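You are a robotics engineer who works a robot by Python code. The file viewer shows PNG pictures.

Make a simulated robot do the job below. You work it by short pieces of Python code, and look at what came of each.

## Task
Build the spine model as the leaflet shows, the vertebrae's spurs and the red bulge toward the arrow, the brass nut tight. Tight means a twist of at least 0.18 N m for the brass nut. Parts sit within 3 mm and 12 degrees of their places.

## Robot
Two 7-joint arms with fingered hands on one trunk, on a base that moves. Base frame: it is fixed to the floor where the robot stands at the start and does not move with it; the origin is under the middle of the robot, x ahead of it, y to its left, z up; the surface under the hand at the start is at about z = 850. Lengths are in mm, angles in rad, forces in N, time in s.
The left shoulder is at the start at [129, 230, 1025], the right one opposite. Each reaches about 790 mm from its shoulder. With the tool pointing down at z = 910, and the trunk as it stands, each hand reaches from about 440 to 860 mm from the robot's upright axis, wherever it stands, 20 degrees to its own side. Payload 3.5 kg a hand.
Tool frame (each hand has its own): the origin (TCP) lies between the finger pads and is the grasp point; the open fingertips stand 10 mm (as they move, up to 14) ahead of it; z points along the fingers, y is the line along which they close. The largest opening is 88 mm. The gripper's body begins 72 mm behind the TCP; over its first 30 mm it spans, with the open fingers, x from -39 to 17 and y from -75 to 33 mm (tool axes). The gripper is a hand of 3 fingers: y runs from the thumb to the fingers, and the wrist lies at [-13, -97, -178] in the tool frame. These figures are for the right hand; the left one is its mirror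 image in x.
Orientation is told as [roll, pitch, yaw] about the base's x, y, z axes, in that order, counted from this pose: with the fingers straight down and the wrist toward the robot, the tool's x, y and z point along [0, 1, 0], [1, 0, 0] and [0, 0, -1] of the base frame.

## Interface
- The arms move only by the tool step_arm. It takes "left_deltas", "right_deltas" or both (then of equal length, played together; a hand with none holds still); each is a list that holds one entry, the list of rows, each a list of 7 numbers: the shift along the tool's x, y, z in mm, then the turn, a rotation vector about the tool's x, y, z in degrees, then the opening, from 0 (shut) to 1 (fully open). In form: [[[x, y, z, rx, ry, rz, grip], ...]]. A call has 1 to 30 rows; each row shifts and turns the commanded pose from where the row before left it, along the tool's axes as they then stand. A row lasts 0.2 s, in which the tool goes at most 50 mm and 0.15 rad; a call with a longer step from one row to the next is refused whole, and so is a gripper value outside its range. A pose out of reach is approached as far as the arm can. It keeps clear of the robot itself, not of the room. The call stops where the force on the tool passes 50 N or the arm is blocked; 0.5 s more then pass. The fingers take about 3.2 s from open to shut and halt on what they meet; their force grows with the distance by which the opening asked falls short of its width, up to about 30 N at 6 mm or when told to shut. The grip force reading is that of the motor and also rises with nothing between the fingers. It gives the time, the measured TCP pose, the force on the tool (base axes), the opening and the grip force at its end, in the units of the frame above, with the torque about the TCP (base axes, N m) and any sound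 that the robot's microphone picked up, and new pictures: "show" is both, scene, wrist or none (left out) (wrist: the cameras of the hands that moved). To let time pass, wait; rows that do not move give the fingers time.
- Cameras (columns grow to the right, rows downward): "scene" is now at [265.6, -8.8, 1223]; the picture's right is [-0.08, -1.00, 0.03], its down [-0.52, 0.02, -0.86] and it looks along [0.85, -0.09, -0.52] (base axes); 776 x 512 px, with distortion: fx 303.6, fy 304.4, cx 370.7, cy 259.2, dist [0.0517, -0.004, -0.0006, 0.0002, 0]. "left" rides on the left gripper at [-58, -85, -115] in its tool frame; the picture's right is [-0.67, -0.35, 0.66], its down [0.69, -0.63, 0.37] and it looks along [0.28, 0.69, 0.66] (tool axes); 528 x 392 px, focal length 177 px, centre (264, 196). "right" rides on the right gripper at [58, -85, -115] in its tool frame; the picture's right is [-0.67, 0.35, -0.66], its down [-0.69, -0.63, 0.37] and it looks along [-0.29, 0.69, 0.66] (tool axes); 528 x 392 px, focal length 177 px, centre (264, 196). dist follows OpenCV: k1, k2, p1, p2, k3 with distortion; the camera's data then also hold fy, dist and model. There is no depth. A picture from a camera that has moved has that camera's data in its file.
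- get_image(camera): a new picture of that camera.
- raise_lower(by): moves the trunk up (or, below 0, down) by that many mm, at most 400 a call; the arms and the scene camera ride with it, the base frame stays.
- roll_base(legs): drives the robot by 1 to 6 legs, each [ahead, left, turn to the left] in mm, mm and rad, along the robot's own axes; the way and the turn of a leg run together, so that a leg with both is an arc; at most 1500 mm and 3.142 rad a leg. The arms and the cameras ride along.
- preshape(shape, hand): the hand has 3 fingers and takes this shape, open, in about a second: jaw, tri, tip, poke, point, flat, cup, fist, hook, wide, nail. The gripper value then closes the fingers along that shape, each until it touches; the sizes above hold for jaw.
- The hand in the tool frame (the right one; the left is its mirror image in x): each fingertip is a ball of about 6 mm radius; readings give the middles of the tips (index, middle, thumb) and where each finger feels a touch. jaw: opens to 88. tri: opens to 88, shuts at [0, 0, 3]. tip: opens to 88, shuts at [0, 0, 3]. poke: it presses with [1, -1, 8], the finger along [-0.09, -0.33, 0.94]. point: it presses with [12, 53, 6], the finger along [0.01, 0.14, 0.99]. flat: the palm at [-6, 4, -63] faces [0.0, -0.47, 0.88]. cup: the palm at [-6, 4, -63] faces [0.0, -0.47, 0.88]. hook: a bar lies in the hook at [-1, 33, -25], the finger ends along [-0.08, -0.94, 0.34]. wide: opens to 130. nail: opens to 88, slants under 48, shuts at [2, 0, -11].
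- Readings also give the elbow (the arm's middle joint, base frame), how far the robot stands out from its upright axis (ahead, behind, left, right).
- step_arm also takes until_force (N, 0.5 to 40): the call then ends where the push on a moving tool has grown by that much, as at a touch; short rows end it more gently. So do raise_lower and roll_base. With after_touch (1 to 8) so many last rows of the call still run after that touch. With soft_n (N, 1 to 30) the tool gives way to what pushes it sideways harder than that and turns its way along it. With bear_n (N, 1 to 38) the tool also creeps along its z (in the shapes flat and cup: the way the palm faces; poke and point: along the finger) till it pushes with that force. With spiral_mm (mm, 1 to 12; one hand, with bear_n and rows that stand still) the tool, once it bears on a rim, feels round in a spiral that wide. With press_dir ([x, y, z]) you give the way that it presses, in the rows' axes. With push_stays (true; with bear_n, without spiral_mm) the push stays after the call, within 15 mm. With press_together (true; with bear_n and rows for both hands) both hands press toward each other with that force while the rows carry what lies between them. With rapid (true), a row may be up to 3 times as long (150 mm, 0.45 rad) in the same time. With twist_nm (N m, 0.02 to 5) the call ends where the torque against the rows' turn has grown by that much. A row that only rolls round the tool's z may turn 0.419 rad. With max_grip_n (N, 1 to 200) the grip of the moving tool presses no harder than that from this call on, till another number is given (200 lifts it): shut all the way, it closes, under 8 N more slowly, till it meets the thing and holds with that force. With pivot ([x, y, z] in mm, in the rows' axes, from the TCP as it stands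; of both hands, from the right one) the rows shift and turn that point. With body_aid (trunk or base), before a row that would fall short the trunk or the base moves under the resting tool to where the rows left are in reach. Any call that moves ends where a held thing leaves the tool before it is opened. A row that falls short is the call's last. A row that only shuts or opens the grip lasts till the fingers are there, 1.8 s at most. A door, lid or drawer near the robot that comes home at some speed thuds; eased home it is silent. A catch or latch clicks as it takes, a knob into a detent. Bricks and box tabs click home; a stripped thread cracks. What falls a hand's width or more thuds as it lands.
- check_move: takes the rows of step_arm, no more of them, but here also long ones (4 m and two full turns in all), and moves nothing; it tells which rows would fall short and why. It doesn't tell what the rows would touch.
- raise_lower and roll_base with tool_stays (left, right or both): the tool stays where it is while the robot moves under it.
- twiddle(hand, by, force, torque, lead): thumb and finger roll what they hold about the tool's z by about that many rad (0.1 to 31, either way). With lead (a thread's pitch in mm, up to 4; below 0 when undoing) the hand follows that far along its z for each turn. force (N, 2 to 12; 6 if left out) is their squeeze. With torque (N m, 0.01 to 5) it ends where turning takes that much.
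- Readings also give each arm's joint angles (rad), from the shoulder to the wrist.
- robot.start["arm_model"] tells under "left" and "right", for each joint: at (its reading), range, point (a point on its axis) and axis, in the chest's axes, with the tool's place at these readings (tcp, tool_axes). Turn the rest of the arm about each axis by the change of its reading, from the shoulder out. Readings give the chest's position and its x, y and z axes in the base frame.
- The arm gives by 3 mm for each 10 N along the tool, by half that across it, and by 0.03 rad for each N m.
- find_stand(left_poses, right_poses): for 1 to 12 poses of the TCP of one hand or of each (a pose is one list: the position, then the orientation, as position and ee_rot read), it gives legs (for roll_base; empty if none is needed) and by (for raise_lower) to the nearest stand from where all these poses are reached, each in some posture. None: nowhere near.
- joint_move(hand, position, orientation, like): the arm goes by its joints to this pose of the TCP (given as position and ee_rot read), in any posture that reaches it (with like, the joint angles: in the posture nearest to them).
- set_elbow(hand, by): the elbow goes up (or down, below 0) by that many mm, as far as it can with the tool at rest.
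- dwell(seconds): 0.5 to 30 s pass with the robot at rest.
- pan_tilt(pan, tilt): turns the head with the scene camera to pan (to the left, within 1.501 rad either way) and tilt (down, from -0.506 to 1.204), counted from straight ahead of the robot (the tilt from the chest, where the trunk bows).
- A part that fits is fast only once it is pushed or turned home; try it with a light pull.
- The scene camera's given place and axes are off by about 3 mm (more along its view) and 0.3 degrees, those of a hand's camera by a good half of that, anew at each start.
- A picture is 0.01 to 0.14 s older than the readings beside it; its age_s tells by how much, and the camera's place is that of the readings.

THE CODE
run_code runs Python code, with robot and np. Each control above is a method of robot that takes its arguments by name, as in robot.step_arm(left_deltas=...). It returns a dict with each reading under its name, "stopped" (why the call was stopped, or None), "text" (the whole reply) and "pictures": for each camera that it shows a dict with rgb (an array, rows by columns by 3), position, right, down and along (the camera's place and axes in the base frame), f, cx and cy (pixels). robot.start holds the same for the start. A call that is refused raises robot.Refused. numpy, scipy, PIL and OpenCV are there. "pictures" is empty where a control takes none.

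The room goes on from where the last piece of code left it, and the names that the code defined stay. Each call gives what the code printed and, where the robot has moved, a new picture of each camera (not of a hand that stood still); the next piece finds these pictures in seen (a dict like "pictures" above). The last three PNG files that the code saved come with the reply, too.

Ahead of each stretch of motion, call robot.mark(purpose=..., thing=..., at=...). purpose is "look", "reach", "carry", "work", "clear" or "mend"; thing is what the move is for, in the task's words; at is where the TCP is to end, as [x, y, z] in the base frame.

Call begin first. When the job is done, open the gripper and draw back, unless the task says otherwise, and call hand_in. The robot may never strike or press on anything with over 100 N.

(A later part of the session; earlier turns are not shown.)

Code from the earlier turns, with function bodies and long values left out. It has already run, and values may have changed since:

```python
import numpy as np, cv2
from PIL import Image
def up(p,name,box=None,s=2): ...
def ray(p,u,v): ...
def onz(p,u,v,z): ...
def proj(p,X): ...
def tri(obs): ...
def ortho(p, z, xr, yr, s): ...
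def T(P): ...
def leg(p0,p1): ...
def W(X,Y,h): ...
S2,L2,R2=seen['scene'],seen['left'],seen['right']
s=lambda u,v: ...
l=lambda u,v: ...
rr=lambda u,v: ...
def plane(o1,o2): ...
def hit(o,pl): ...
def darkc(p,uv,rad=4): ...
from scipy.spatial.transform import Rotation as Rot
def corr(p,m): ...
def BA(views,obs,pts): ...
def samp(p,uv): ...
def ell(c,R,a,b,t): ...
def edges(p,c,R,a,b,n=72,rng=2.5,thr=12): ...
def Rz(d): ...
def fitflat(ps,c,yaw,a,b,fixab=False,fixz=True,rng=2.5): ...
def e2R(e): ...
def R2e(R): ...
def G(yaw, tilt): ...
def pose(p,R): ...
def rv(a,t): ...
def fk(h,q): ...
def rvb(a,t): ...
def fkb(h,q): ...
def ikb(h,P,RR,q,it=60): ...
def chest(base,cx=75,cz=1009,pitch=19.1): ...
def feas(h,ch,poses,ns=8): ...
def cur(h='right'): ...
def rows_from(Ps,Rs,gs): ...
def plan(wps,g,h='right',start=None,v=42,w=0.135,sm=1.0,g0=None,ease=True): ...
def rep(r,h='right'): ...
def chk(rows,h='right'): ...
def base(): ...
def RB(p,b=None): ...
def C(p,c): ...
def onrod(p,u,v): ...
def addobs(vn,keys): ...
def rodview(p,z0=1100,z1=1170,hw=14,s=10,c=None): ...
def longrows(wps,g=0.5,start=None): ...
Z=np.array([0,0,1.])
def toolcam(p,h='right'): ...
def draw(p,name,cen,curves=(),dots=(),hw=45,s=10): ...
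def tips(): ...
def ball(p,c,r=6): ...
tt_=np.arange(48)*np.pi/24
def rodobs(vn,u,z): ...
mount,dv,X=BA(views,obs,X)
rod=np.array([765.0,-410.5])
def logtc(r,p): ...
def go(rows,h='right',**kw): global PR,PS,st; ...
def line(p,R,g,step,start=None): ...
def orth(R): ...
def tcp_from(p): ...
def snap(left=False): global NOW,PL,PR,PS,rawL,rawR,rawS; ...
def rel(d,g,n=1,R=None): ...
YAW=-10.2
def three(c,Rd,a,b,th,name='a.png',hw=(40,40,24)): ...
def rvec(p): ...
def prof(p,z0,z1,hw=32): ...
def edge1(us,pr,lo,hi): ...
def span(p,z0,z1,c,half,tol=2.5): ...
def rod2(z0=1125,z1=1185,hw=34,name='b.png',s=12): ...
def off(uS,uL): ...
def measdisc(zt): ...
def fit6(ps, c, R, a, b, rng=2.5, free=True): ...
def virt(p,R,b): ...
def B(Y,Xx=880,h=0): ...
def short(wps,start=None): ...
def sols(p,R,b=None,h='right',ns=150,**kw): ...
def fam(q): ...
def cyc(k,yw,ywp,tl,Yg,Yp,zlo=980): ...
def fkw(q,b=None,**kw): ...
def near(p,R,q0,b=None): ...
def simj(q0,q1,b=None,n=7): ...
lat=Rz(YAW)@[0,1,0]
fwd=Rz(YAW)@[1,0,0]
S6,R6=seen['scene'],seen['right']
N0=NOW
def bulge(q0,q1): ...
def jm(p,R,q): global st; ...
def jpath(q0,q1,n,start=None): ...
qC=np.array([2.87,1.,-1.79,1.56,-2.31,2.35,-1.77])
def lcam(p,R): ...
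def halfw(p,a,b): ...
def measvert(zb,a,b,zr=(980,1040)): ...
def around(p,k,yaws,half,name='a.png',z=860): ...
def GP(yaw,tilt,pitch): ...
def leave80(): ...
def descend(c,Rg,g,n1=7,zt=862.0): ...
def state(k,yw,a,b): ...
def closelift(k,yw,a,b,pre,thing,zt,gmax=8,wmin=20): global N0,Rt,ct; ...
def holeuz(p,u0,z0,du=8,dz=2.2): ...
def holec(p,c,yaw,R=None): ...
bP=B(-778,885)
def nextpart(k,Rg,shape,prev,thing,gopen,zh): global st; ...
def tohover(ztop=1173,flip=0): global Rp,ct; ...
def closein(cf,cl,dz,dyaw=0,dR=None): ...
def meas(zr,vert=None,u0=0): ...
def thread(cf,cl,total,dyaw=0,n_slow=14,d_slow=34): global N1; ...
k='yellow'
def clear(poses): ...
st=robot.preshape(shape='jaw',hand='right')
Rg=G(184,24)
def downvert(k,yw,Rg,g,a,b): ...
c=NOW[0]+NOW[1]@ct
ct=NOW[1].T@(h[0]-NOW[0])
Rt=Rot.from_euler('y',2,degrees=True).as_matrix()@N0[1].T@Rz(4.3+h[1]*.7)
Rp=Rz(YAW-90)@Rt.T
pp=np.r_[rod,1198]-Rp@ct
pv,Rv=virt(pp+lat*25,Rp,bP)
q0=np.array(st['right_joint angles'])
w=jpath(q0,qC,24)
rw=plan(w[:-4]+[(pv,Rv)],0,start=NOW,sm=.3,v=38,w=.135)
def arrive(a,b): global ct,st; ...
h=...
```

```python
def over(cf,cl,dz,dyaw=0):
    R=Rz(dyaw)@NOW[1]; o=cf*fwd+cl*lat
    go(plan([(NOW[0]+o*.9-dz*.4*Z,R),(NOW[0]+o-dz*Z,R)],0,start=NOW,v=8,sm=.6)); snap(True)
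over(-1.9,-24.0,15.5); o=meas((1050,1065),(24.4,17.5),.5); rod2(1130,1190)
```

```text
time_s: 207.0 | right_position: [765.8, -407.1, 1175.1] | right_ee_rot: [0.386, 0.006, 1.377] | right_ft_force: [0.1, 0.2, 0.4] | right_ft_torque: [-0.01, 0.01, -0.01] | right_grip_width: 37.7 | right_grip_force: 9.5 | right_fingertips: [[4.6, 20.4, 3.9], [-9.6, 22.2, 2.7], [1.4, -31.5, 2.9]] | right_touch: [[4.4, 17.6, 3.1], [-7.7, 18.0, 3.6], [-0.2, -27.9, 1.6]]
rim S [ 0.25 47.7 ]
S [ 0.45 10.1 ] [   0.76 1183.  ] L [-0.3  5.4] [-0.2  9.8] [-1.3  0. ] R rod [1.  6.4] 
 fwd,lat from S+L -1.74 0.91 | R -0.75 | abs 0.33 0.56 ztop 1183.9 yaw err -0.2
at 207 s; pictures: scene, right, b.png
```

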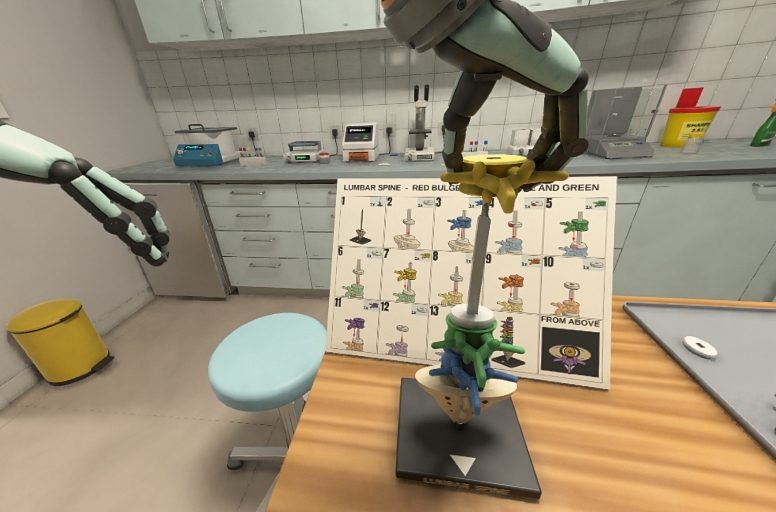

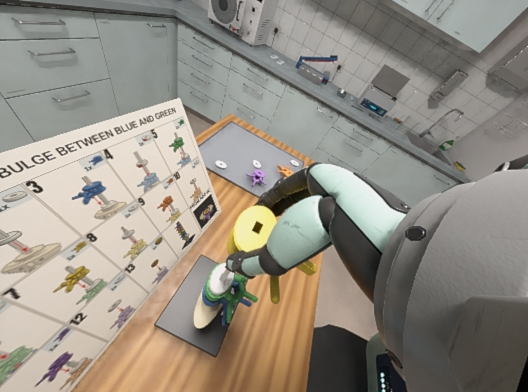

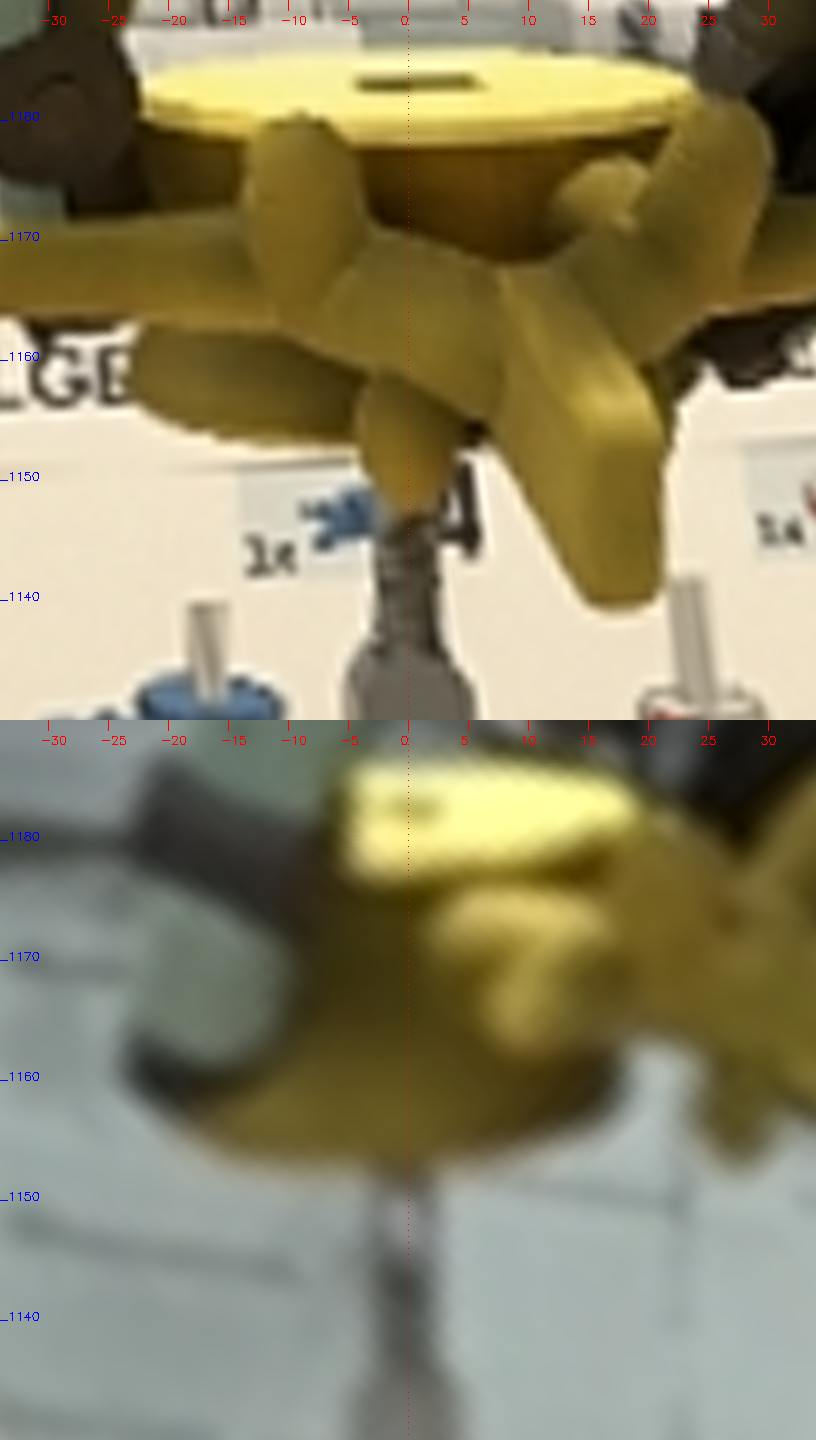

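```python
thread(1.0,-.6,1183-1059.5)
```

```text
time_s: 214.7 | right_position: [767.1, -407.5, 1051.9] | right_ee_rot: [0.386, 0.006, 1.377] | right_ft_force: [-2.7, 0.8, 1.9] | right_ft_torque: [0.01, -0.03, -0.01] | right_grip_width: 38.8 | right_grip_force: 9.4 | right_fingertips: [[5.2, 21.2, 3.5], [-9.6, 22.2, 2.7], [1.4, -31.5, 2.9]] | right_touch: [[3.7, 17.7, 2.9], [-8.0, 18.0, 4.2], [0.0, -28.1, 2.1]]
[ 767.38 -407.44 1051.37] [   2.65   -0.72 -123.83]
at 215 s; pictures: scene, right, b.png
```

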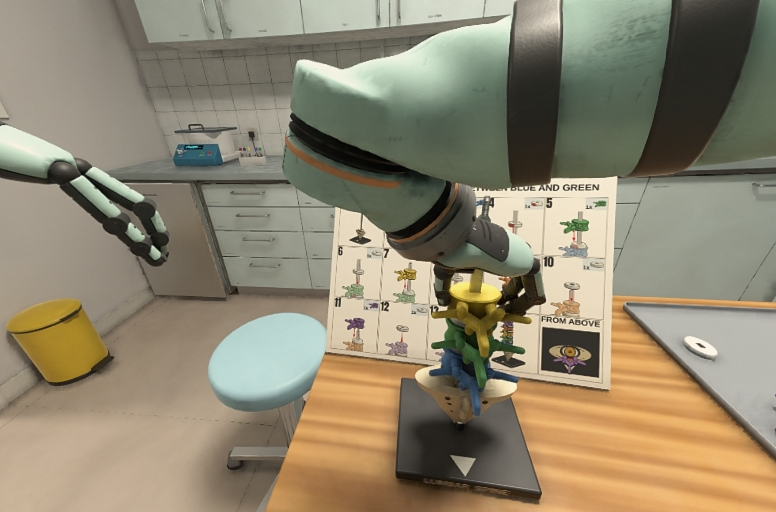

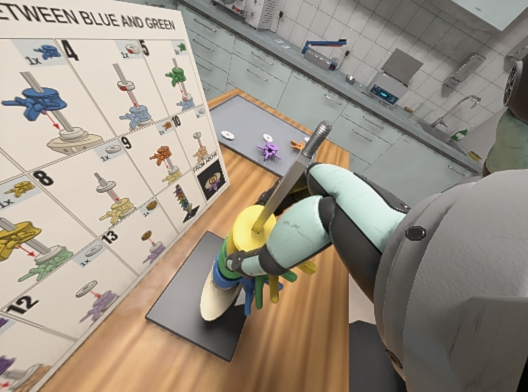

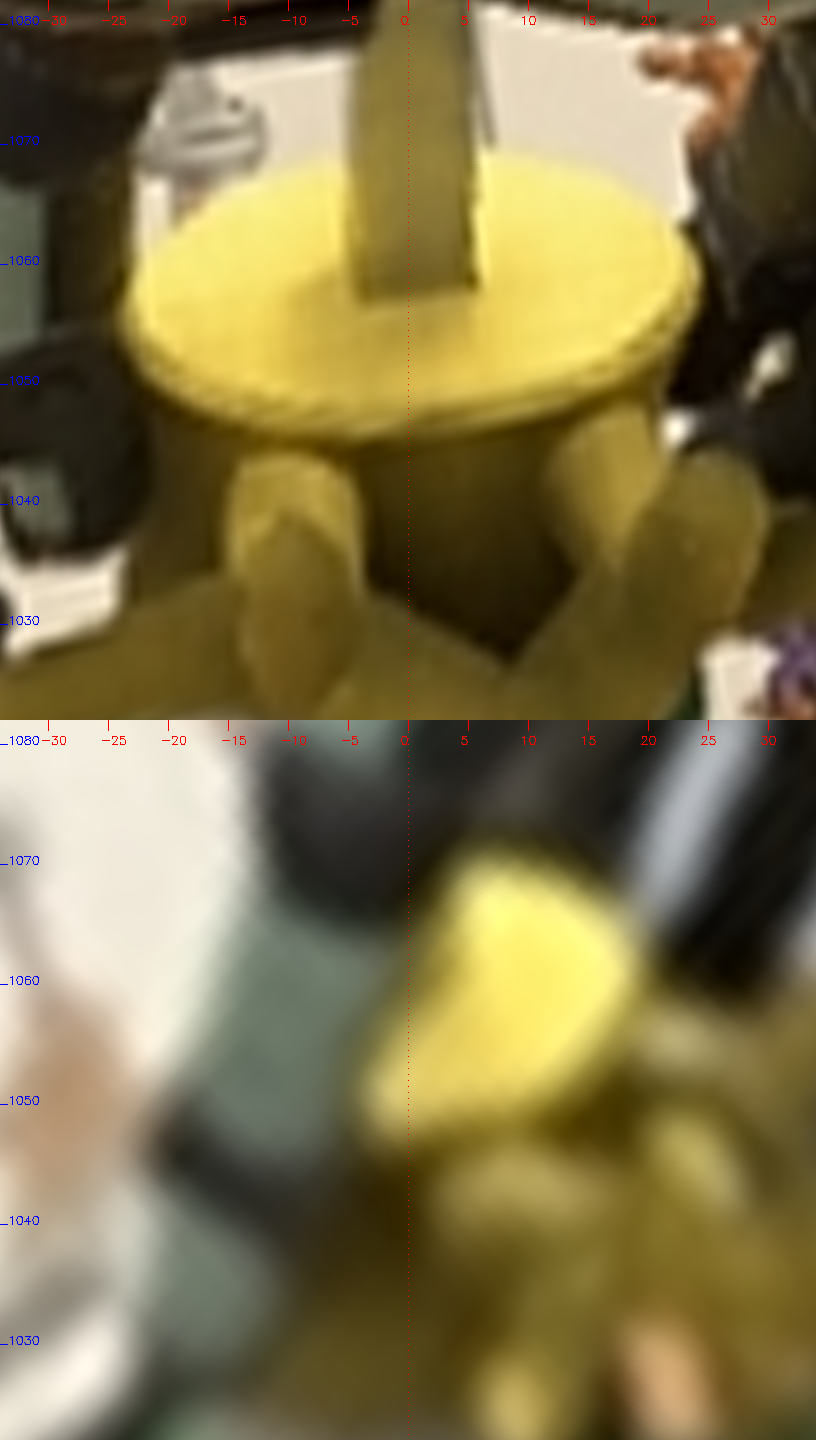

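```python
k='dD'; Rg=G(128.5,23)
if nextpart(k,Rg,'tip',"the yellow vertebra","the white disc over yellow",.76,910):
    h=holec(PR,X[k],128.5); f=fitflat([PR],h[0],128.5,20.7,15); print(NOW[0],R2e(NOW[1]),R2e(Rg),h,f,span(PS,1124,1131,0,5.2,2.2))
    Image.fromarray(around(PR,k,[128.5],32.5)).save('a.png')
```

```text
every row is in reach
time_s: 216.0 | right_position: [767.3, -407.6, 1051.6] | right_ee_rot: [0.386, 0.006, 1.377] | right_ft_force: [-0.4, -0.1, -0.5] | right_mean force: [-0.76, -0.05, 0.22] | right_ft_torque: [0.0, 0.0, 0.01] | right_grip_width: 70.0 | right_grip_force: 0.2 | right_fingertips: [[5.3, 38.9, 4.5], [-9.3, 39.4, 3.7], [0.3, -41.7, 3.0]]
time_s: 221.2 | right_position: [770.5, 75.4, 907.6] | right_ee_rot: [0.403, 0.004, 2.241] | right_ft_force: [0.6, 0.3, -0.1] | right_ft_torque: [-0.01, -0.01, 0.01] | right_grip_width: 81.6 | right_grip_force: 0.1 | right_fingertips: [[5.4, 49.2, 2.2], [-10.1, 49.5, 4.3], [-0.3, -50.2, 1.0]]
[2.15, 1.838, -1.958, 1.569, -1.829, 0.848, -2.251]
[773.07  75.09 908.31] [0.4  0.   2.24] [0.4  0.   2.24] (array([774.59,  76.21, 860.38]), np.float64(1.1), array([10.03,  5.89])) (array([774.16,  76.39, 860.38, 126.18,  20.19,  15.11]), 53, np.float64(0.19145197800981978)) (np.float64(0.25), np.float64(10.5))
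at 223 s; pictures: scene, right, a.png
```

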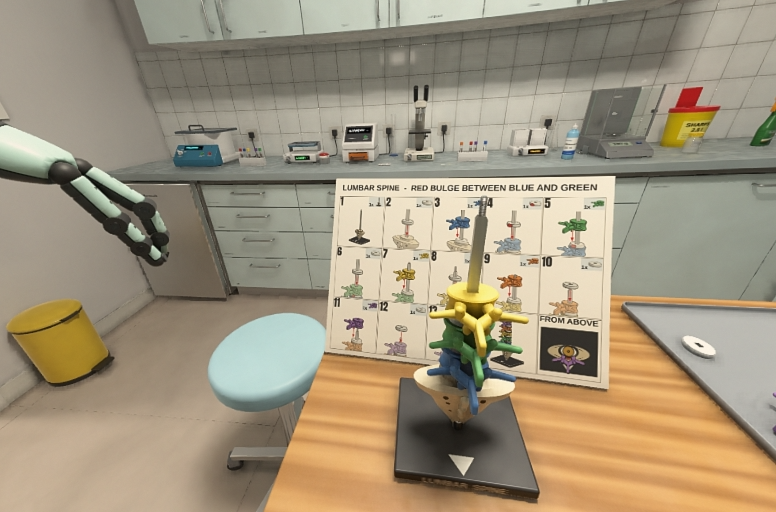

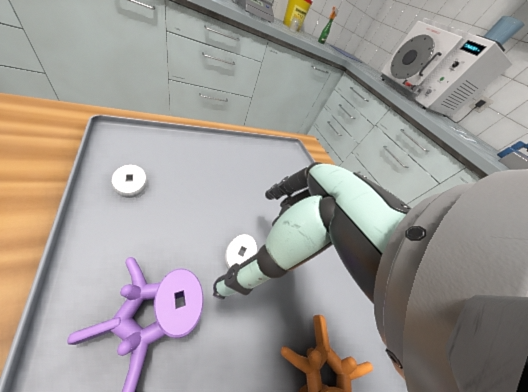

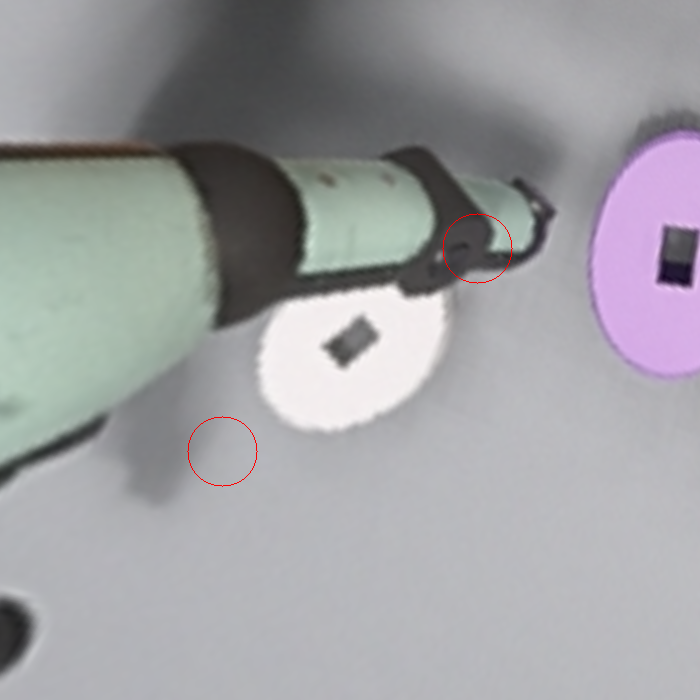

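```python
print('purple',holec(PR,X['purple'],-11),fitflat([PR],X['purple'],-11,21,15),'dB',holec(PR,X['dB'],-10))
Rg=G(128.7,23); descend((h[0]*2+X[k])/3+Rg[:,1]*.8,Rg,.58); h,d=state(k,128.7,20.7,15)
```

```text
purple (array([794.4 ,  10.6 , 877.47]), np.float64(3.4), array([10.35,  6.38])) (array([794.46,  10.57, 877.47,  -7.48,  21.26,  15.31]), 75, np.float64(0.12221937203262828)) dB (array([653.77,  -5.99, 860.56]), np.float64(2.4), array([9.14, 5.98]))
time_s: 226.5 | right_position: [773.3, 79.8, 864.1] | right_ee_rot: [0.395, -0.001, 2.249] | right_ft_force: [-0.7, 0.2, 0.8] | right_ft_torque: [0.03, -0.01, 0.0] | right_grip_width: 50.3 | right_grip_force: 0.0 | right_fingertips: [[0.3, 31.0, 2.6], [-7.7, -2.7, -39.4], [-0.5, -32.2, 1.4]] | right_touch: [-, -, [-5.3, -35.6, 9.3]] | stopped in row 14 (right hand): the force on the tool changed by as much as was asked; the commanded pose now lies on the row's line, as far along as the tool got
[773.04  79.03 864.28] (array([773.12,  76.64, 860.38]), np.float64(0.7), array([10.15,  6.18])) hole from pinch: along -1.92 across 0.36 world [ 0.93 -1.72 -1.32]
at 226 s; pictures: scene, right, a.png
```

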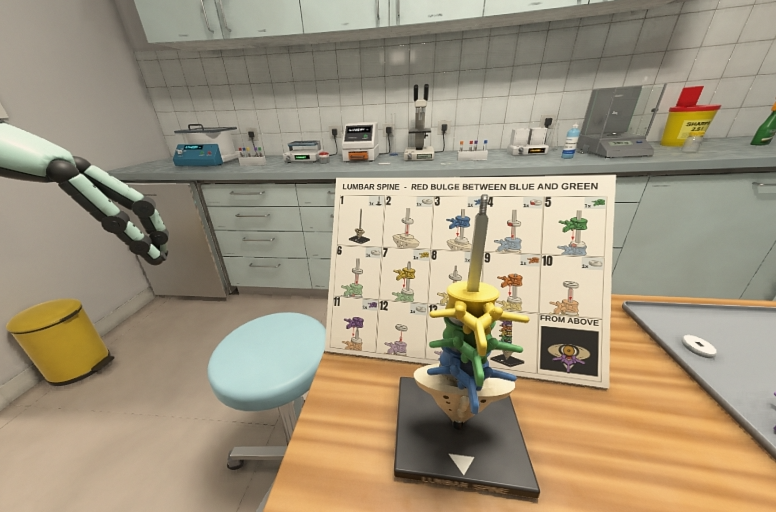

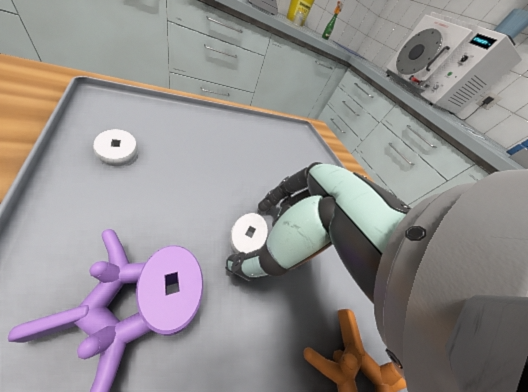

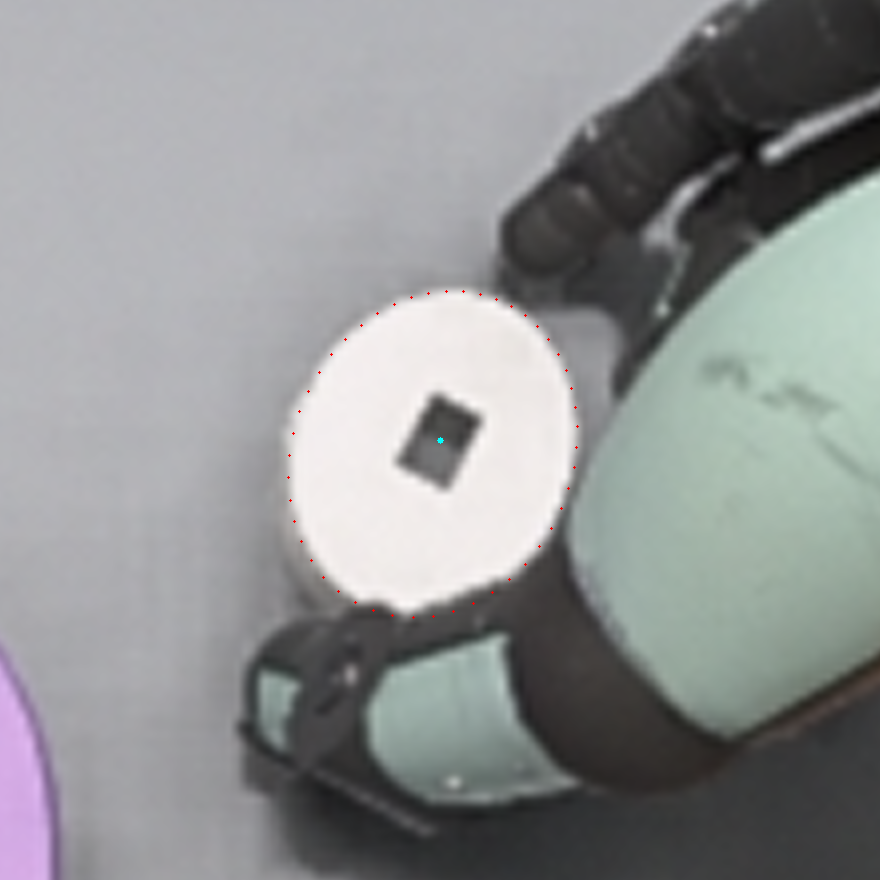

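```python
closelift(k,129,20.7,15,rel([0,0,.2],0),"the white disc over yellow",1073)
if NOW[0][2]>875 and tohover(): o=meas((1065,1080)); rod2(1130,1190); Image.fromarray(rodview(PR,1000,1190,25,4)).save('c.png')
```

```text
time_s: 228.7 | right_position: [773.3, 80.1, 864.2] | right_ee_rot: [0.397, -0.002, 2.25] | right_ft_force: [-0.2, 0.4, 1.3] | right_mean force: [0.01, -0.29, 0.95] | right_ft_torque: [-0.02, -0.04, 0.02] | right_grip_width: 37.5 | right_grip_force: 3.5 | right_fingertips: [[-0.2, 23.8, 3.6], [-8.7, -2.4, -45.8], [0.1, -26.4, 2.3]] | right_touch: [[1.3, 20.6, 3.9], -, [-0.6, -24.1, 4.6]]
[773.14  79.34 864.31] (array([771.92,  78.09, 860.38]), np.float64(2.6), array([10.16,  6.05])) [ 0.08 -0.22  4.3 ]
time_s: 229.9 | right_position: [773.3, 78.9, 880.5] | right_ee_rot: [0.396, -0.002, 2.251] | right_ft_force: [0.3, -0.2, -0.9] | right_ft_torque: [0.02, -0.02, -0.02] | right_grip_width: 37.5 | right_grip_force: 3.7 | right_fingertips: [[-0.2, 23.8, 3.6], [-8.7, -2.4, -45.8], [0.1, -26.4, 2.3]] | right_touch: [[1.3, 21.1, 4.3], -, [0.5, -21.9, 2.9]]
[774.33  79.88 882.24] (array([773.24,  78.48, 878.31]), np.float64(1.4), array([9.93, 5.87])) [ 0.07 -0.41  4.29]
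every row is in reach
time_s: 234.7 | right_position: [769.3, -410.5, 1178.5] | right_ee_rot: [0.403, 0.002, 1.374] | right_ft_force: [0.0, 1.0, -0.2] | right_ft_torque: [0.01, -0.02, 0.0] | right_grip_width: 38.6 | right_grip_force: 3.8 | right_fingertips: [[0.1, 24.4, 2.9], [-8.7, -2.4, -45.8], [0.7, -27.0, 1.9]] | right_touch: [[-0.1, 20.2, 3.3], -, [-0.9, -23.3, 2.3]]
[ 768.64 -410.8  1179.2 ] [0.4  0.   1.38] hole (array([ 767.26, -410.73, 1175.28]), np.float64(1.9), array([9.94, 6.  ])) [-0.27 -0.2   4.15]
S [ 0.3 10.6] [   0.79 1173.3 ] L [-1.2  5.4] [-1.15  9.5 ] [  -1.45 1173.1 ] R rod [-0.1  1.4] 
 fwd,lat from S+L -0.82 0.89 | R 2.35 | abs 2.26 0.18 ztop 1175.3 yaw err 1.9
at 235 s; pictures: scene, right, a.png, b.png, c.png
```

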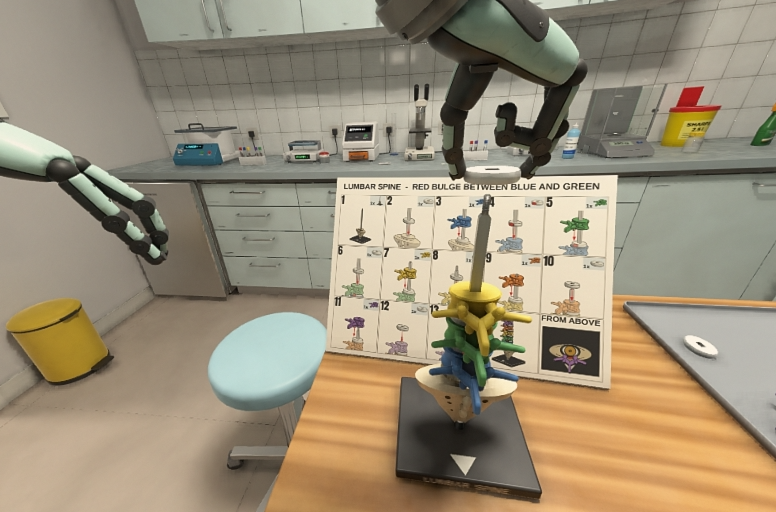

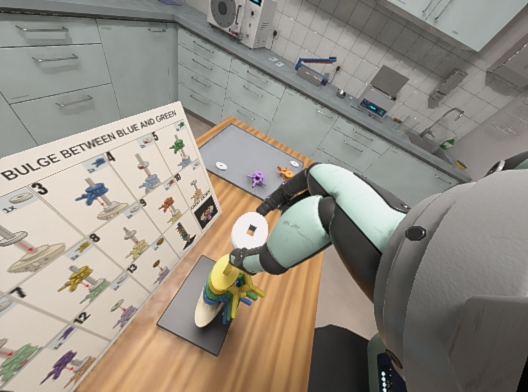

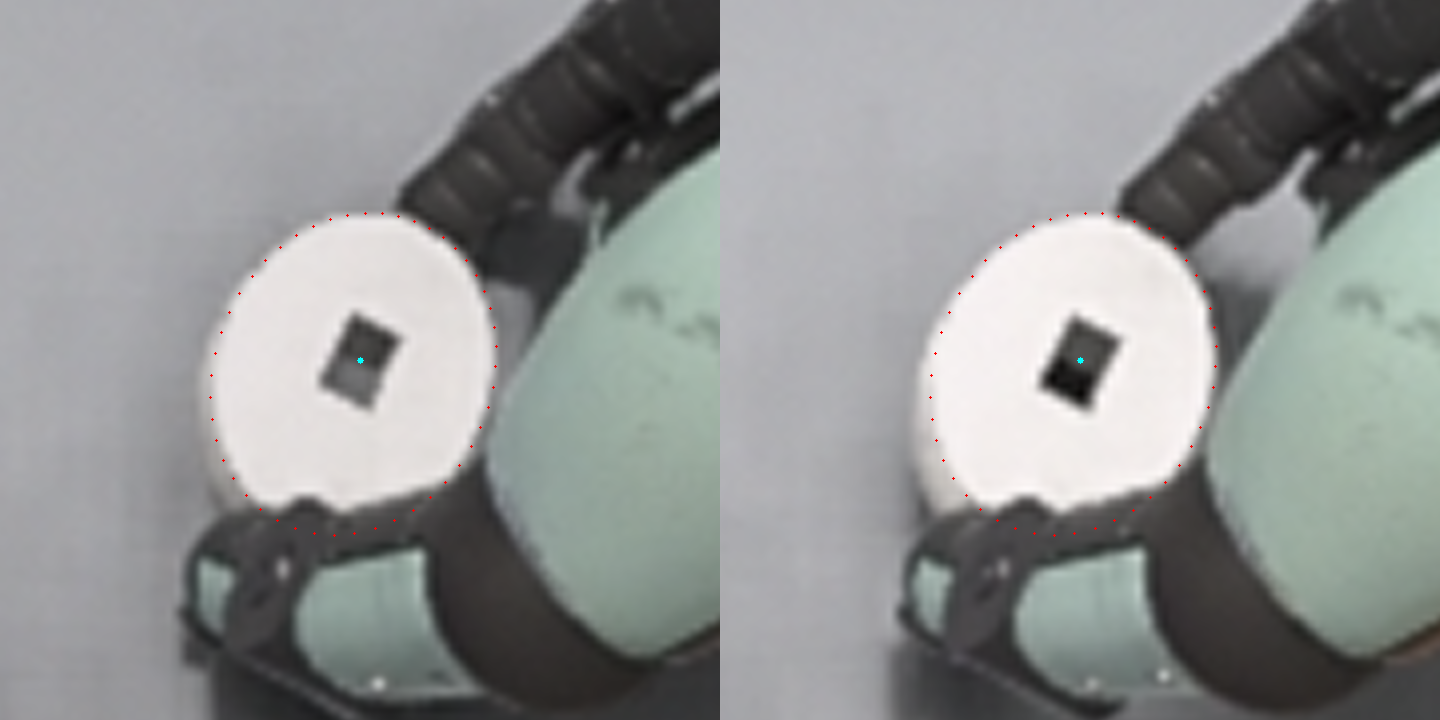

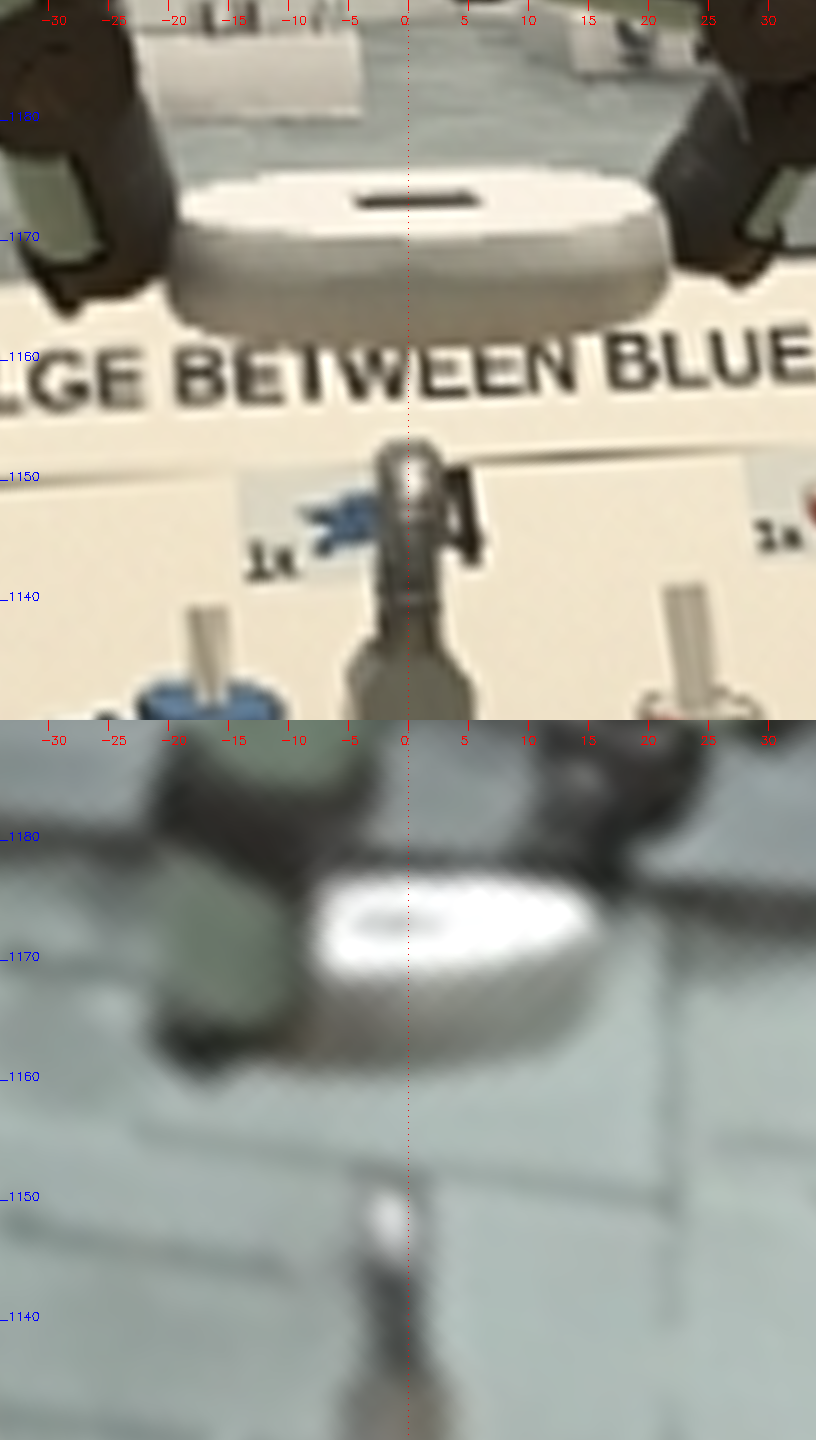

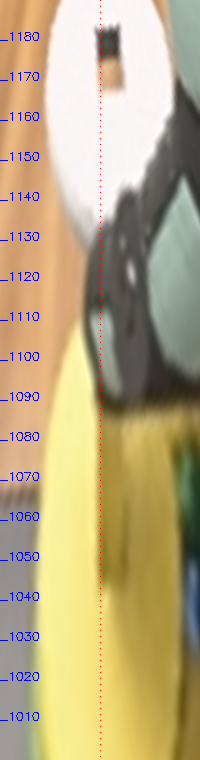

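```python
closein(.6,-.7,8,-1.2); o=meas((1052,1068)); rod2(1130,1190); Image.fromarray(rodview(PR,1000,1190,25,6)).save('c.png')
```

```text
time_s: 235.5 | right_position: [767.1, -411.8, 1167.6] | right_ee_rot: [0.402, -0.002, 1.351] | right_ft_force: [0.3, 1.0, 0.0] | right_ft_torque: [0.01, 0.03, 0.0] | right_grip_width: 38.6 | right_grip_force: 3.5 | right_fingertips: [[0.1, 24.4, 2.9], [-8.7, -2.4, -45.8], [0.7, -27.0, 1.9]] | right_touch: [[0.3, 19.6, 3.2], -, [-1.0, -22.6, 2.0]]
S [ 0.35 10.7 ] [  -0.49 1164.2 ] L [-1.45  6.3 ] [-1.15  9.7 ] [  -0.94 1163.9 ] R rod [1.15 6.5 ] 
 fwd,lat from S+L 0.83 -0.84 | R -0.03 | abs 1.01 -1.24 ztop 1164.1 yaw err 0.6
at 235 s; pictures: scene, right, b.png, c.png
```

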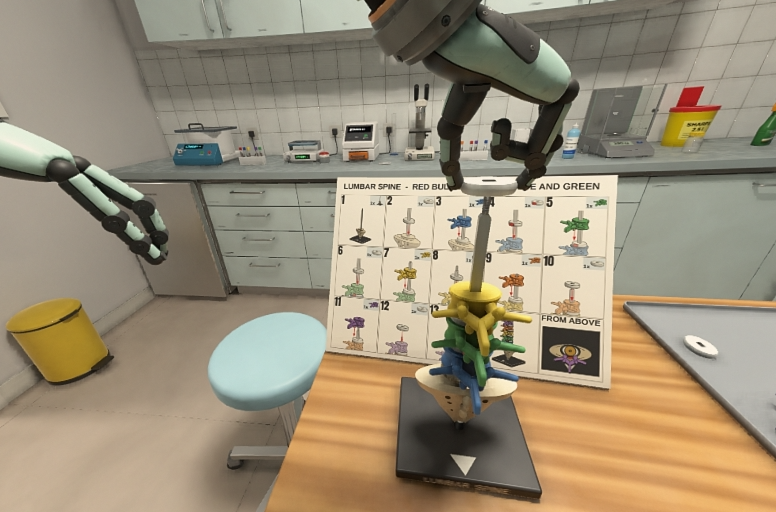

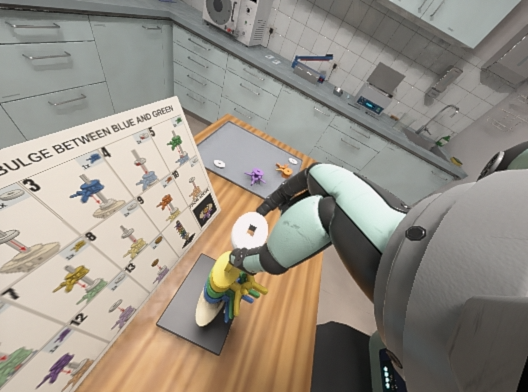

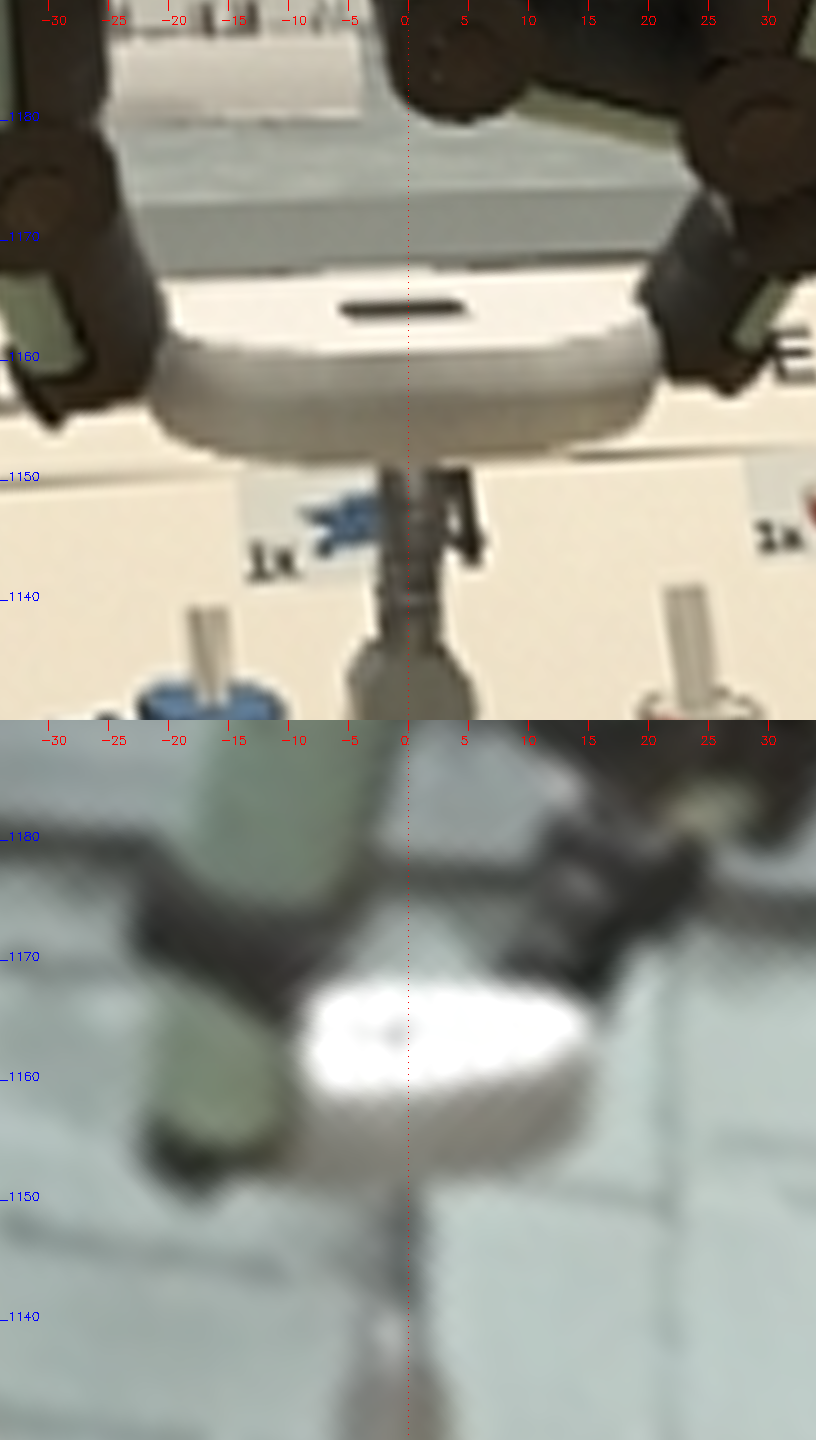

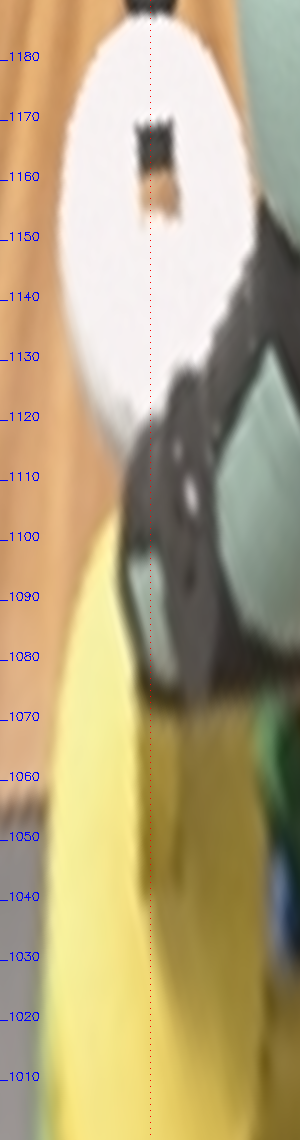

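```python
thread(0,.6,1164.2-1069.5)
```

```text
time_s: 241.7 | right_position: [766.7, -411.4, 1073.5] | right_ee_rot: [0.402, -0.001, 1.351] | right_ft_force: [0.0, 0.1, 0.2] | right_ft_torque: [0.01, 0.0, 0.01] | right_grip_width: 37.9 | right_grip_force: 3.6 | right_fingertips: [[0.1, 24.4, 2.9], [-8.7, -2.4, -45.8], [-0.3, -26.7, 3.1]] | right_touch: [[-0.7, 19.9, 2.9], -, [-1.5, -22.4, 2.5]]
[ 767.13 -410.85 1074.15] [  0.06   1.42 -93.89]
at 242 s; pictures: scene, right, b.png
```

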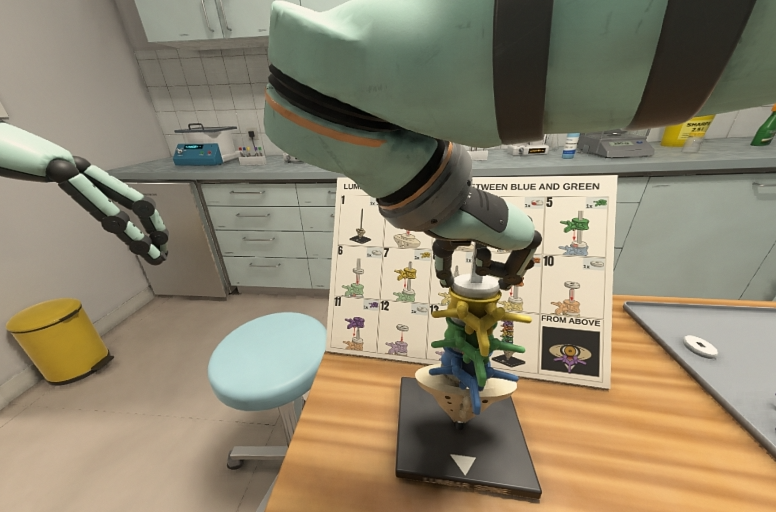

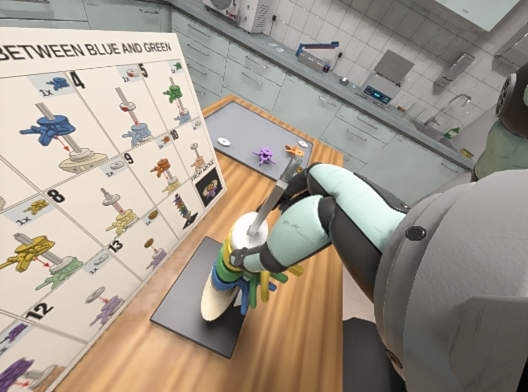

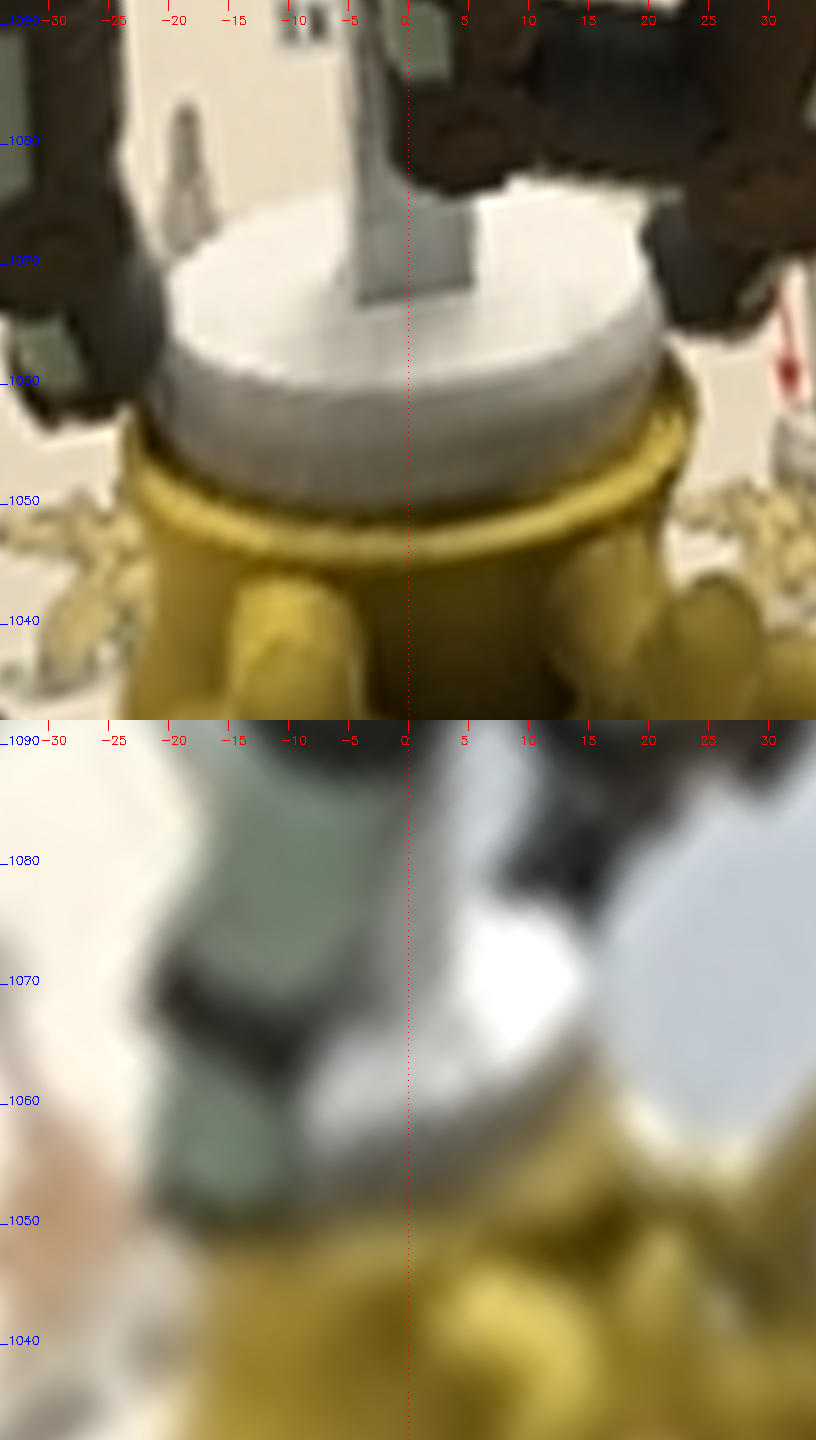

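```python
k='orange'
for p in (C(S2,'S'),C(S6,'S'),C(R6,'R')): print(holec(p,X[k],54),fitflat([p],X[k],54,22.5,16)[0])
print(st['right_joint angles'])
for tl in (0,-12,-28,12):
    P_=lambda z:np.r_[X[k][:2],z]
    w=leave80()+[(P_(930),G(55,tl)),(P_(867),G(55,tl)),(P_(930),G(55,tl)),(RB([500,-420,960]),G(0,tl)),(RB([520,-330,990]),G(-50,tl)),(RB([530,-220,1080]),G(-100,tl)),([*rod,1185],G(-100,tl)),([*rod,1088],G(-100,tl))]
    print('neg',tl,short(w,start=NOW))
for tl in (22,12):
  for Y in (-778,-650):
    q=sols(np.r_[X[k][:2],868],G(235,tl),B(Y,885),ns=400); q=q[(q[:,5]<0)&(q[:,4]<0.5)&(q[:,2]<.5)]; q=q[np.argsort(q[:,2])]; print(tl,Y)
    for x in q[::max(1,len(q)//4)]: print(x,'elbow z',fkw(x,B(Y))[2][3][2].round())
```

```text
(array([909.01,  81.69, 877.54]), np.float64(-0.5), array([10.14,  5.79])) [909.44  80.39 877.54  61.23  23.05  16.76]
(array([908.9 ,  81.92, 877.54]), np.float64(-1.3), array([10.37,  6.44])) [908.91  81.13 877.54  57.58  22.99  16.13]
(array([909.4 ,  80.77, 877.54]), np.float64(-2.5), array([10.14,  6.42])) [909.31  80.76 877.54  52.77  22.5   16.04]
[2.728, 0.59, -1.799, 1.454, -2.267, 2.566, -1.285]
neg 0 every row is in reach
neg -12 every row is in reach
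neg -28 SHORT: row 7, 8, 9 (row 7: joint 3, 6 at its end; short by 85.0 mm and 0.576 rad; another posture of the arm reaches the last pose)
neg 12 every row is in reach
22 -778
[ 1.93  1.41 -2.52  0.56 -2.24 -2.35 -0.85] elbow z 1069.0
[ 1.61  1.5  -1.65  0.58 -2.7  -2.43 -0.61] elbow z 1045.0
[ 1.49  1.5  -1.37  0.57 -2.81 -2.49 -0.52] elbow z 1035.0
[ 1.48  1.5  -1.35  0.57 -2.81 -2.49 -0.51] elbow z 1034.0
[ 1.48  1.5  -1.35  0.57 -2.81 -2.49 -0.51] elbow z 1034.0
22 -650
[-0.59  2.52  0.01  1.22 -2.32 -1.73 -1.14] elbow z 1154.0
[-0.59  2.48  0.06  1.22 -2.38 -1.72 -1.11] elbow z 1151.0
[-0.59  2.47  0.09  1.22 -2.4  -1.72 -1.1 ] elbow z 1150.0
[-0.65  2.35  0.32  1.21 -2.61 -1.7  -0.98] elbow z 1134.0
12 -778
[ 2.17  1.6  -2.51  0.88 -2.7  -1.93 -1.11] elbow z 1103.0
[ 2.03  1.65 -2.24  0.89 -2.81 -1.95 -1.03] elbow z 1092.0
[ 2.03  1.65 -2.24  0.89 -2.81 -1.95 -1.03] elbow z 1092.0
[ 2.03  1.65 -2.24  0.89 -2.81 -1.95 -1.03] elbow z 1092.0
[-1.07  2.36  0.43  0.63 -2.29 -2.09 -1.1 ] elbow z 1084.0
12 -650
[-0.37  2.51 -0.14  1.41 -2.42 -1.47 -1.37] elbow z 1180.0
[-0.35  2.43 -0.07  1.41 -2.54 -1.45 -1.29] elbow z 1172.0
[-0.37  2.28  0.14  1.41 -2.8  -1.43 -1.12] elbow z 1150.0
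[-0.37  2.27  0.15  1.41 -2.81 -1.44 -1.11] elbow z 1148.0
[-0.37  2.27  0.16  1.41 -2.81 -1.44 -1.11] elbow z 1148.0
at 242 s; pictures: scene
```

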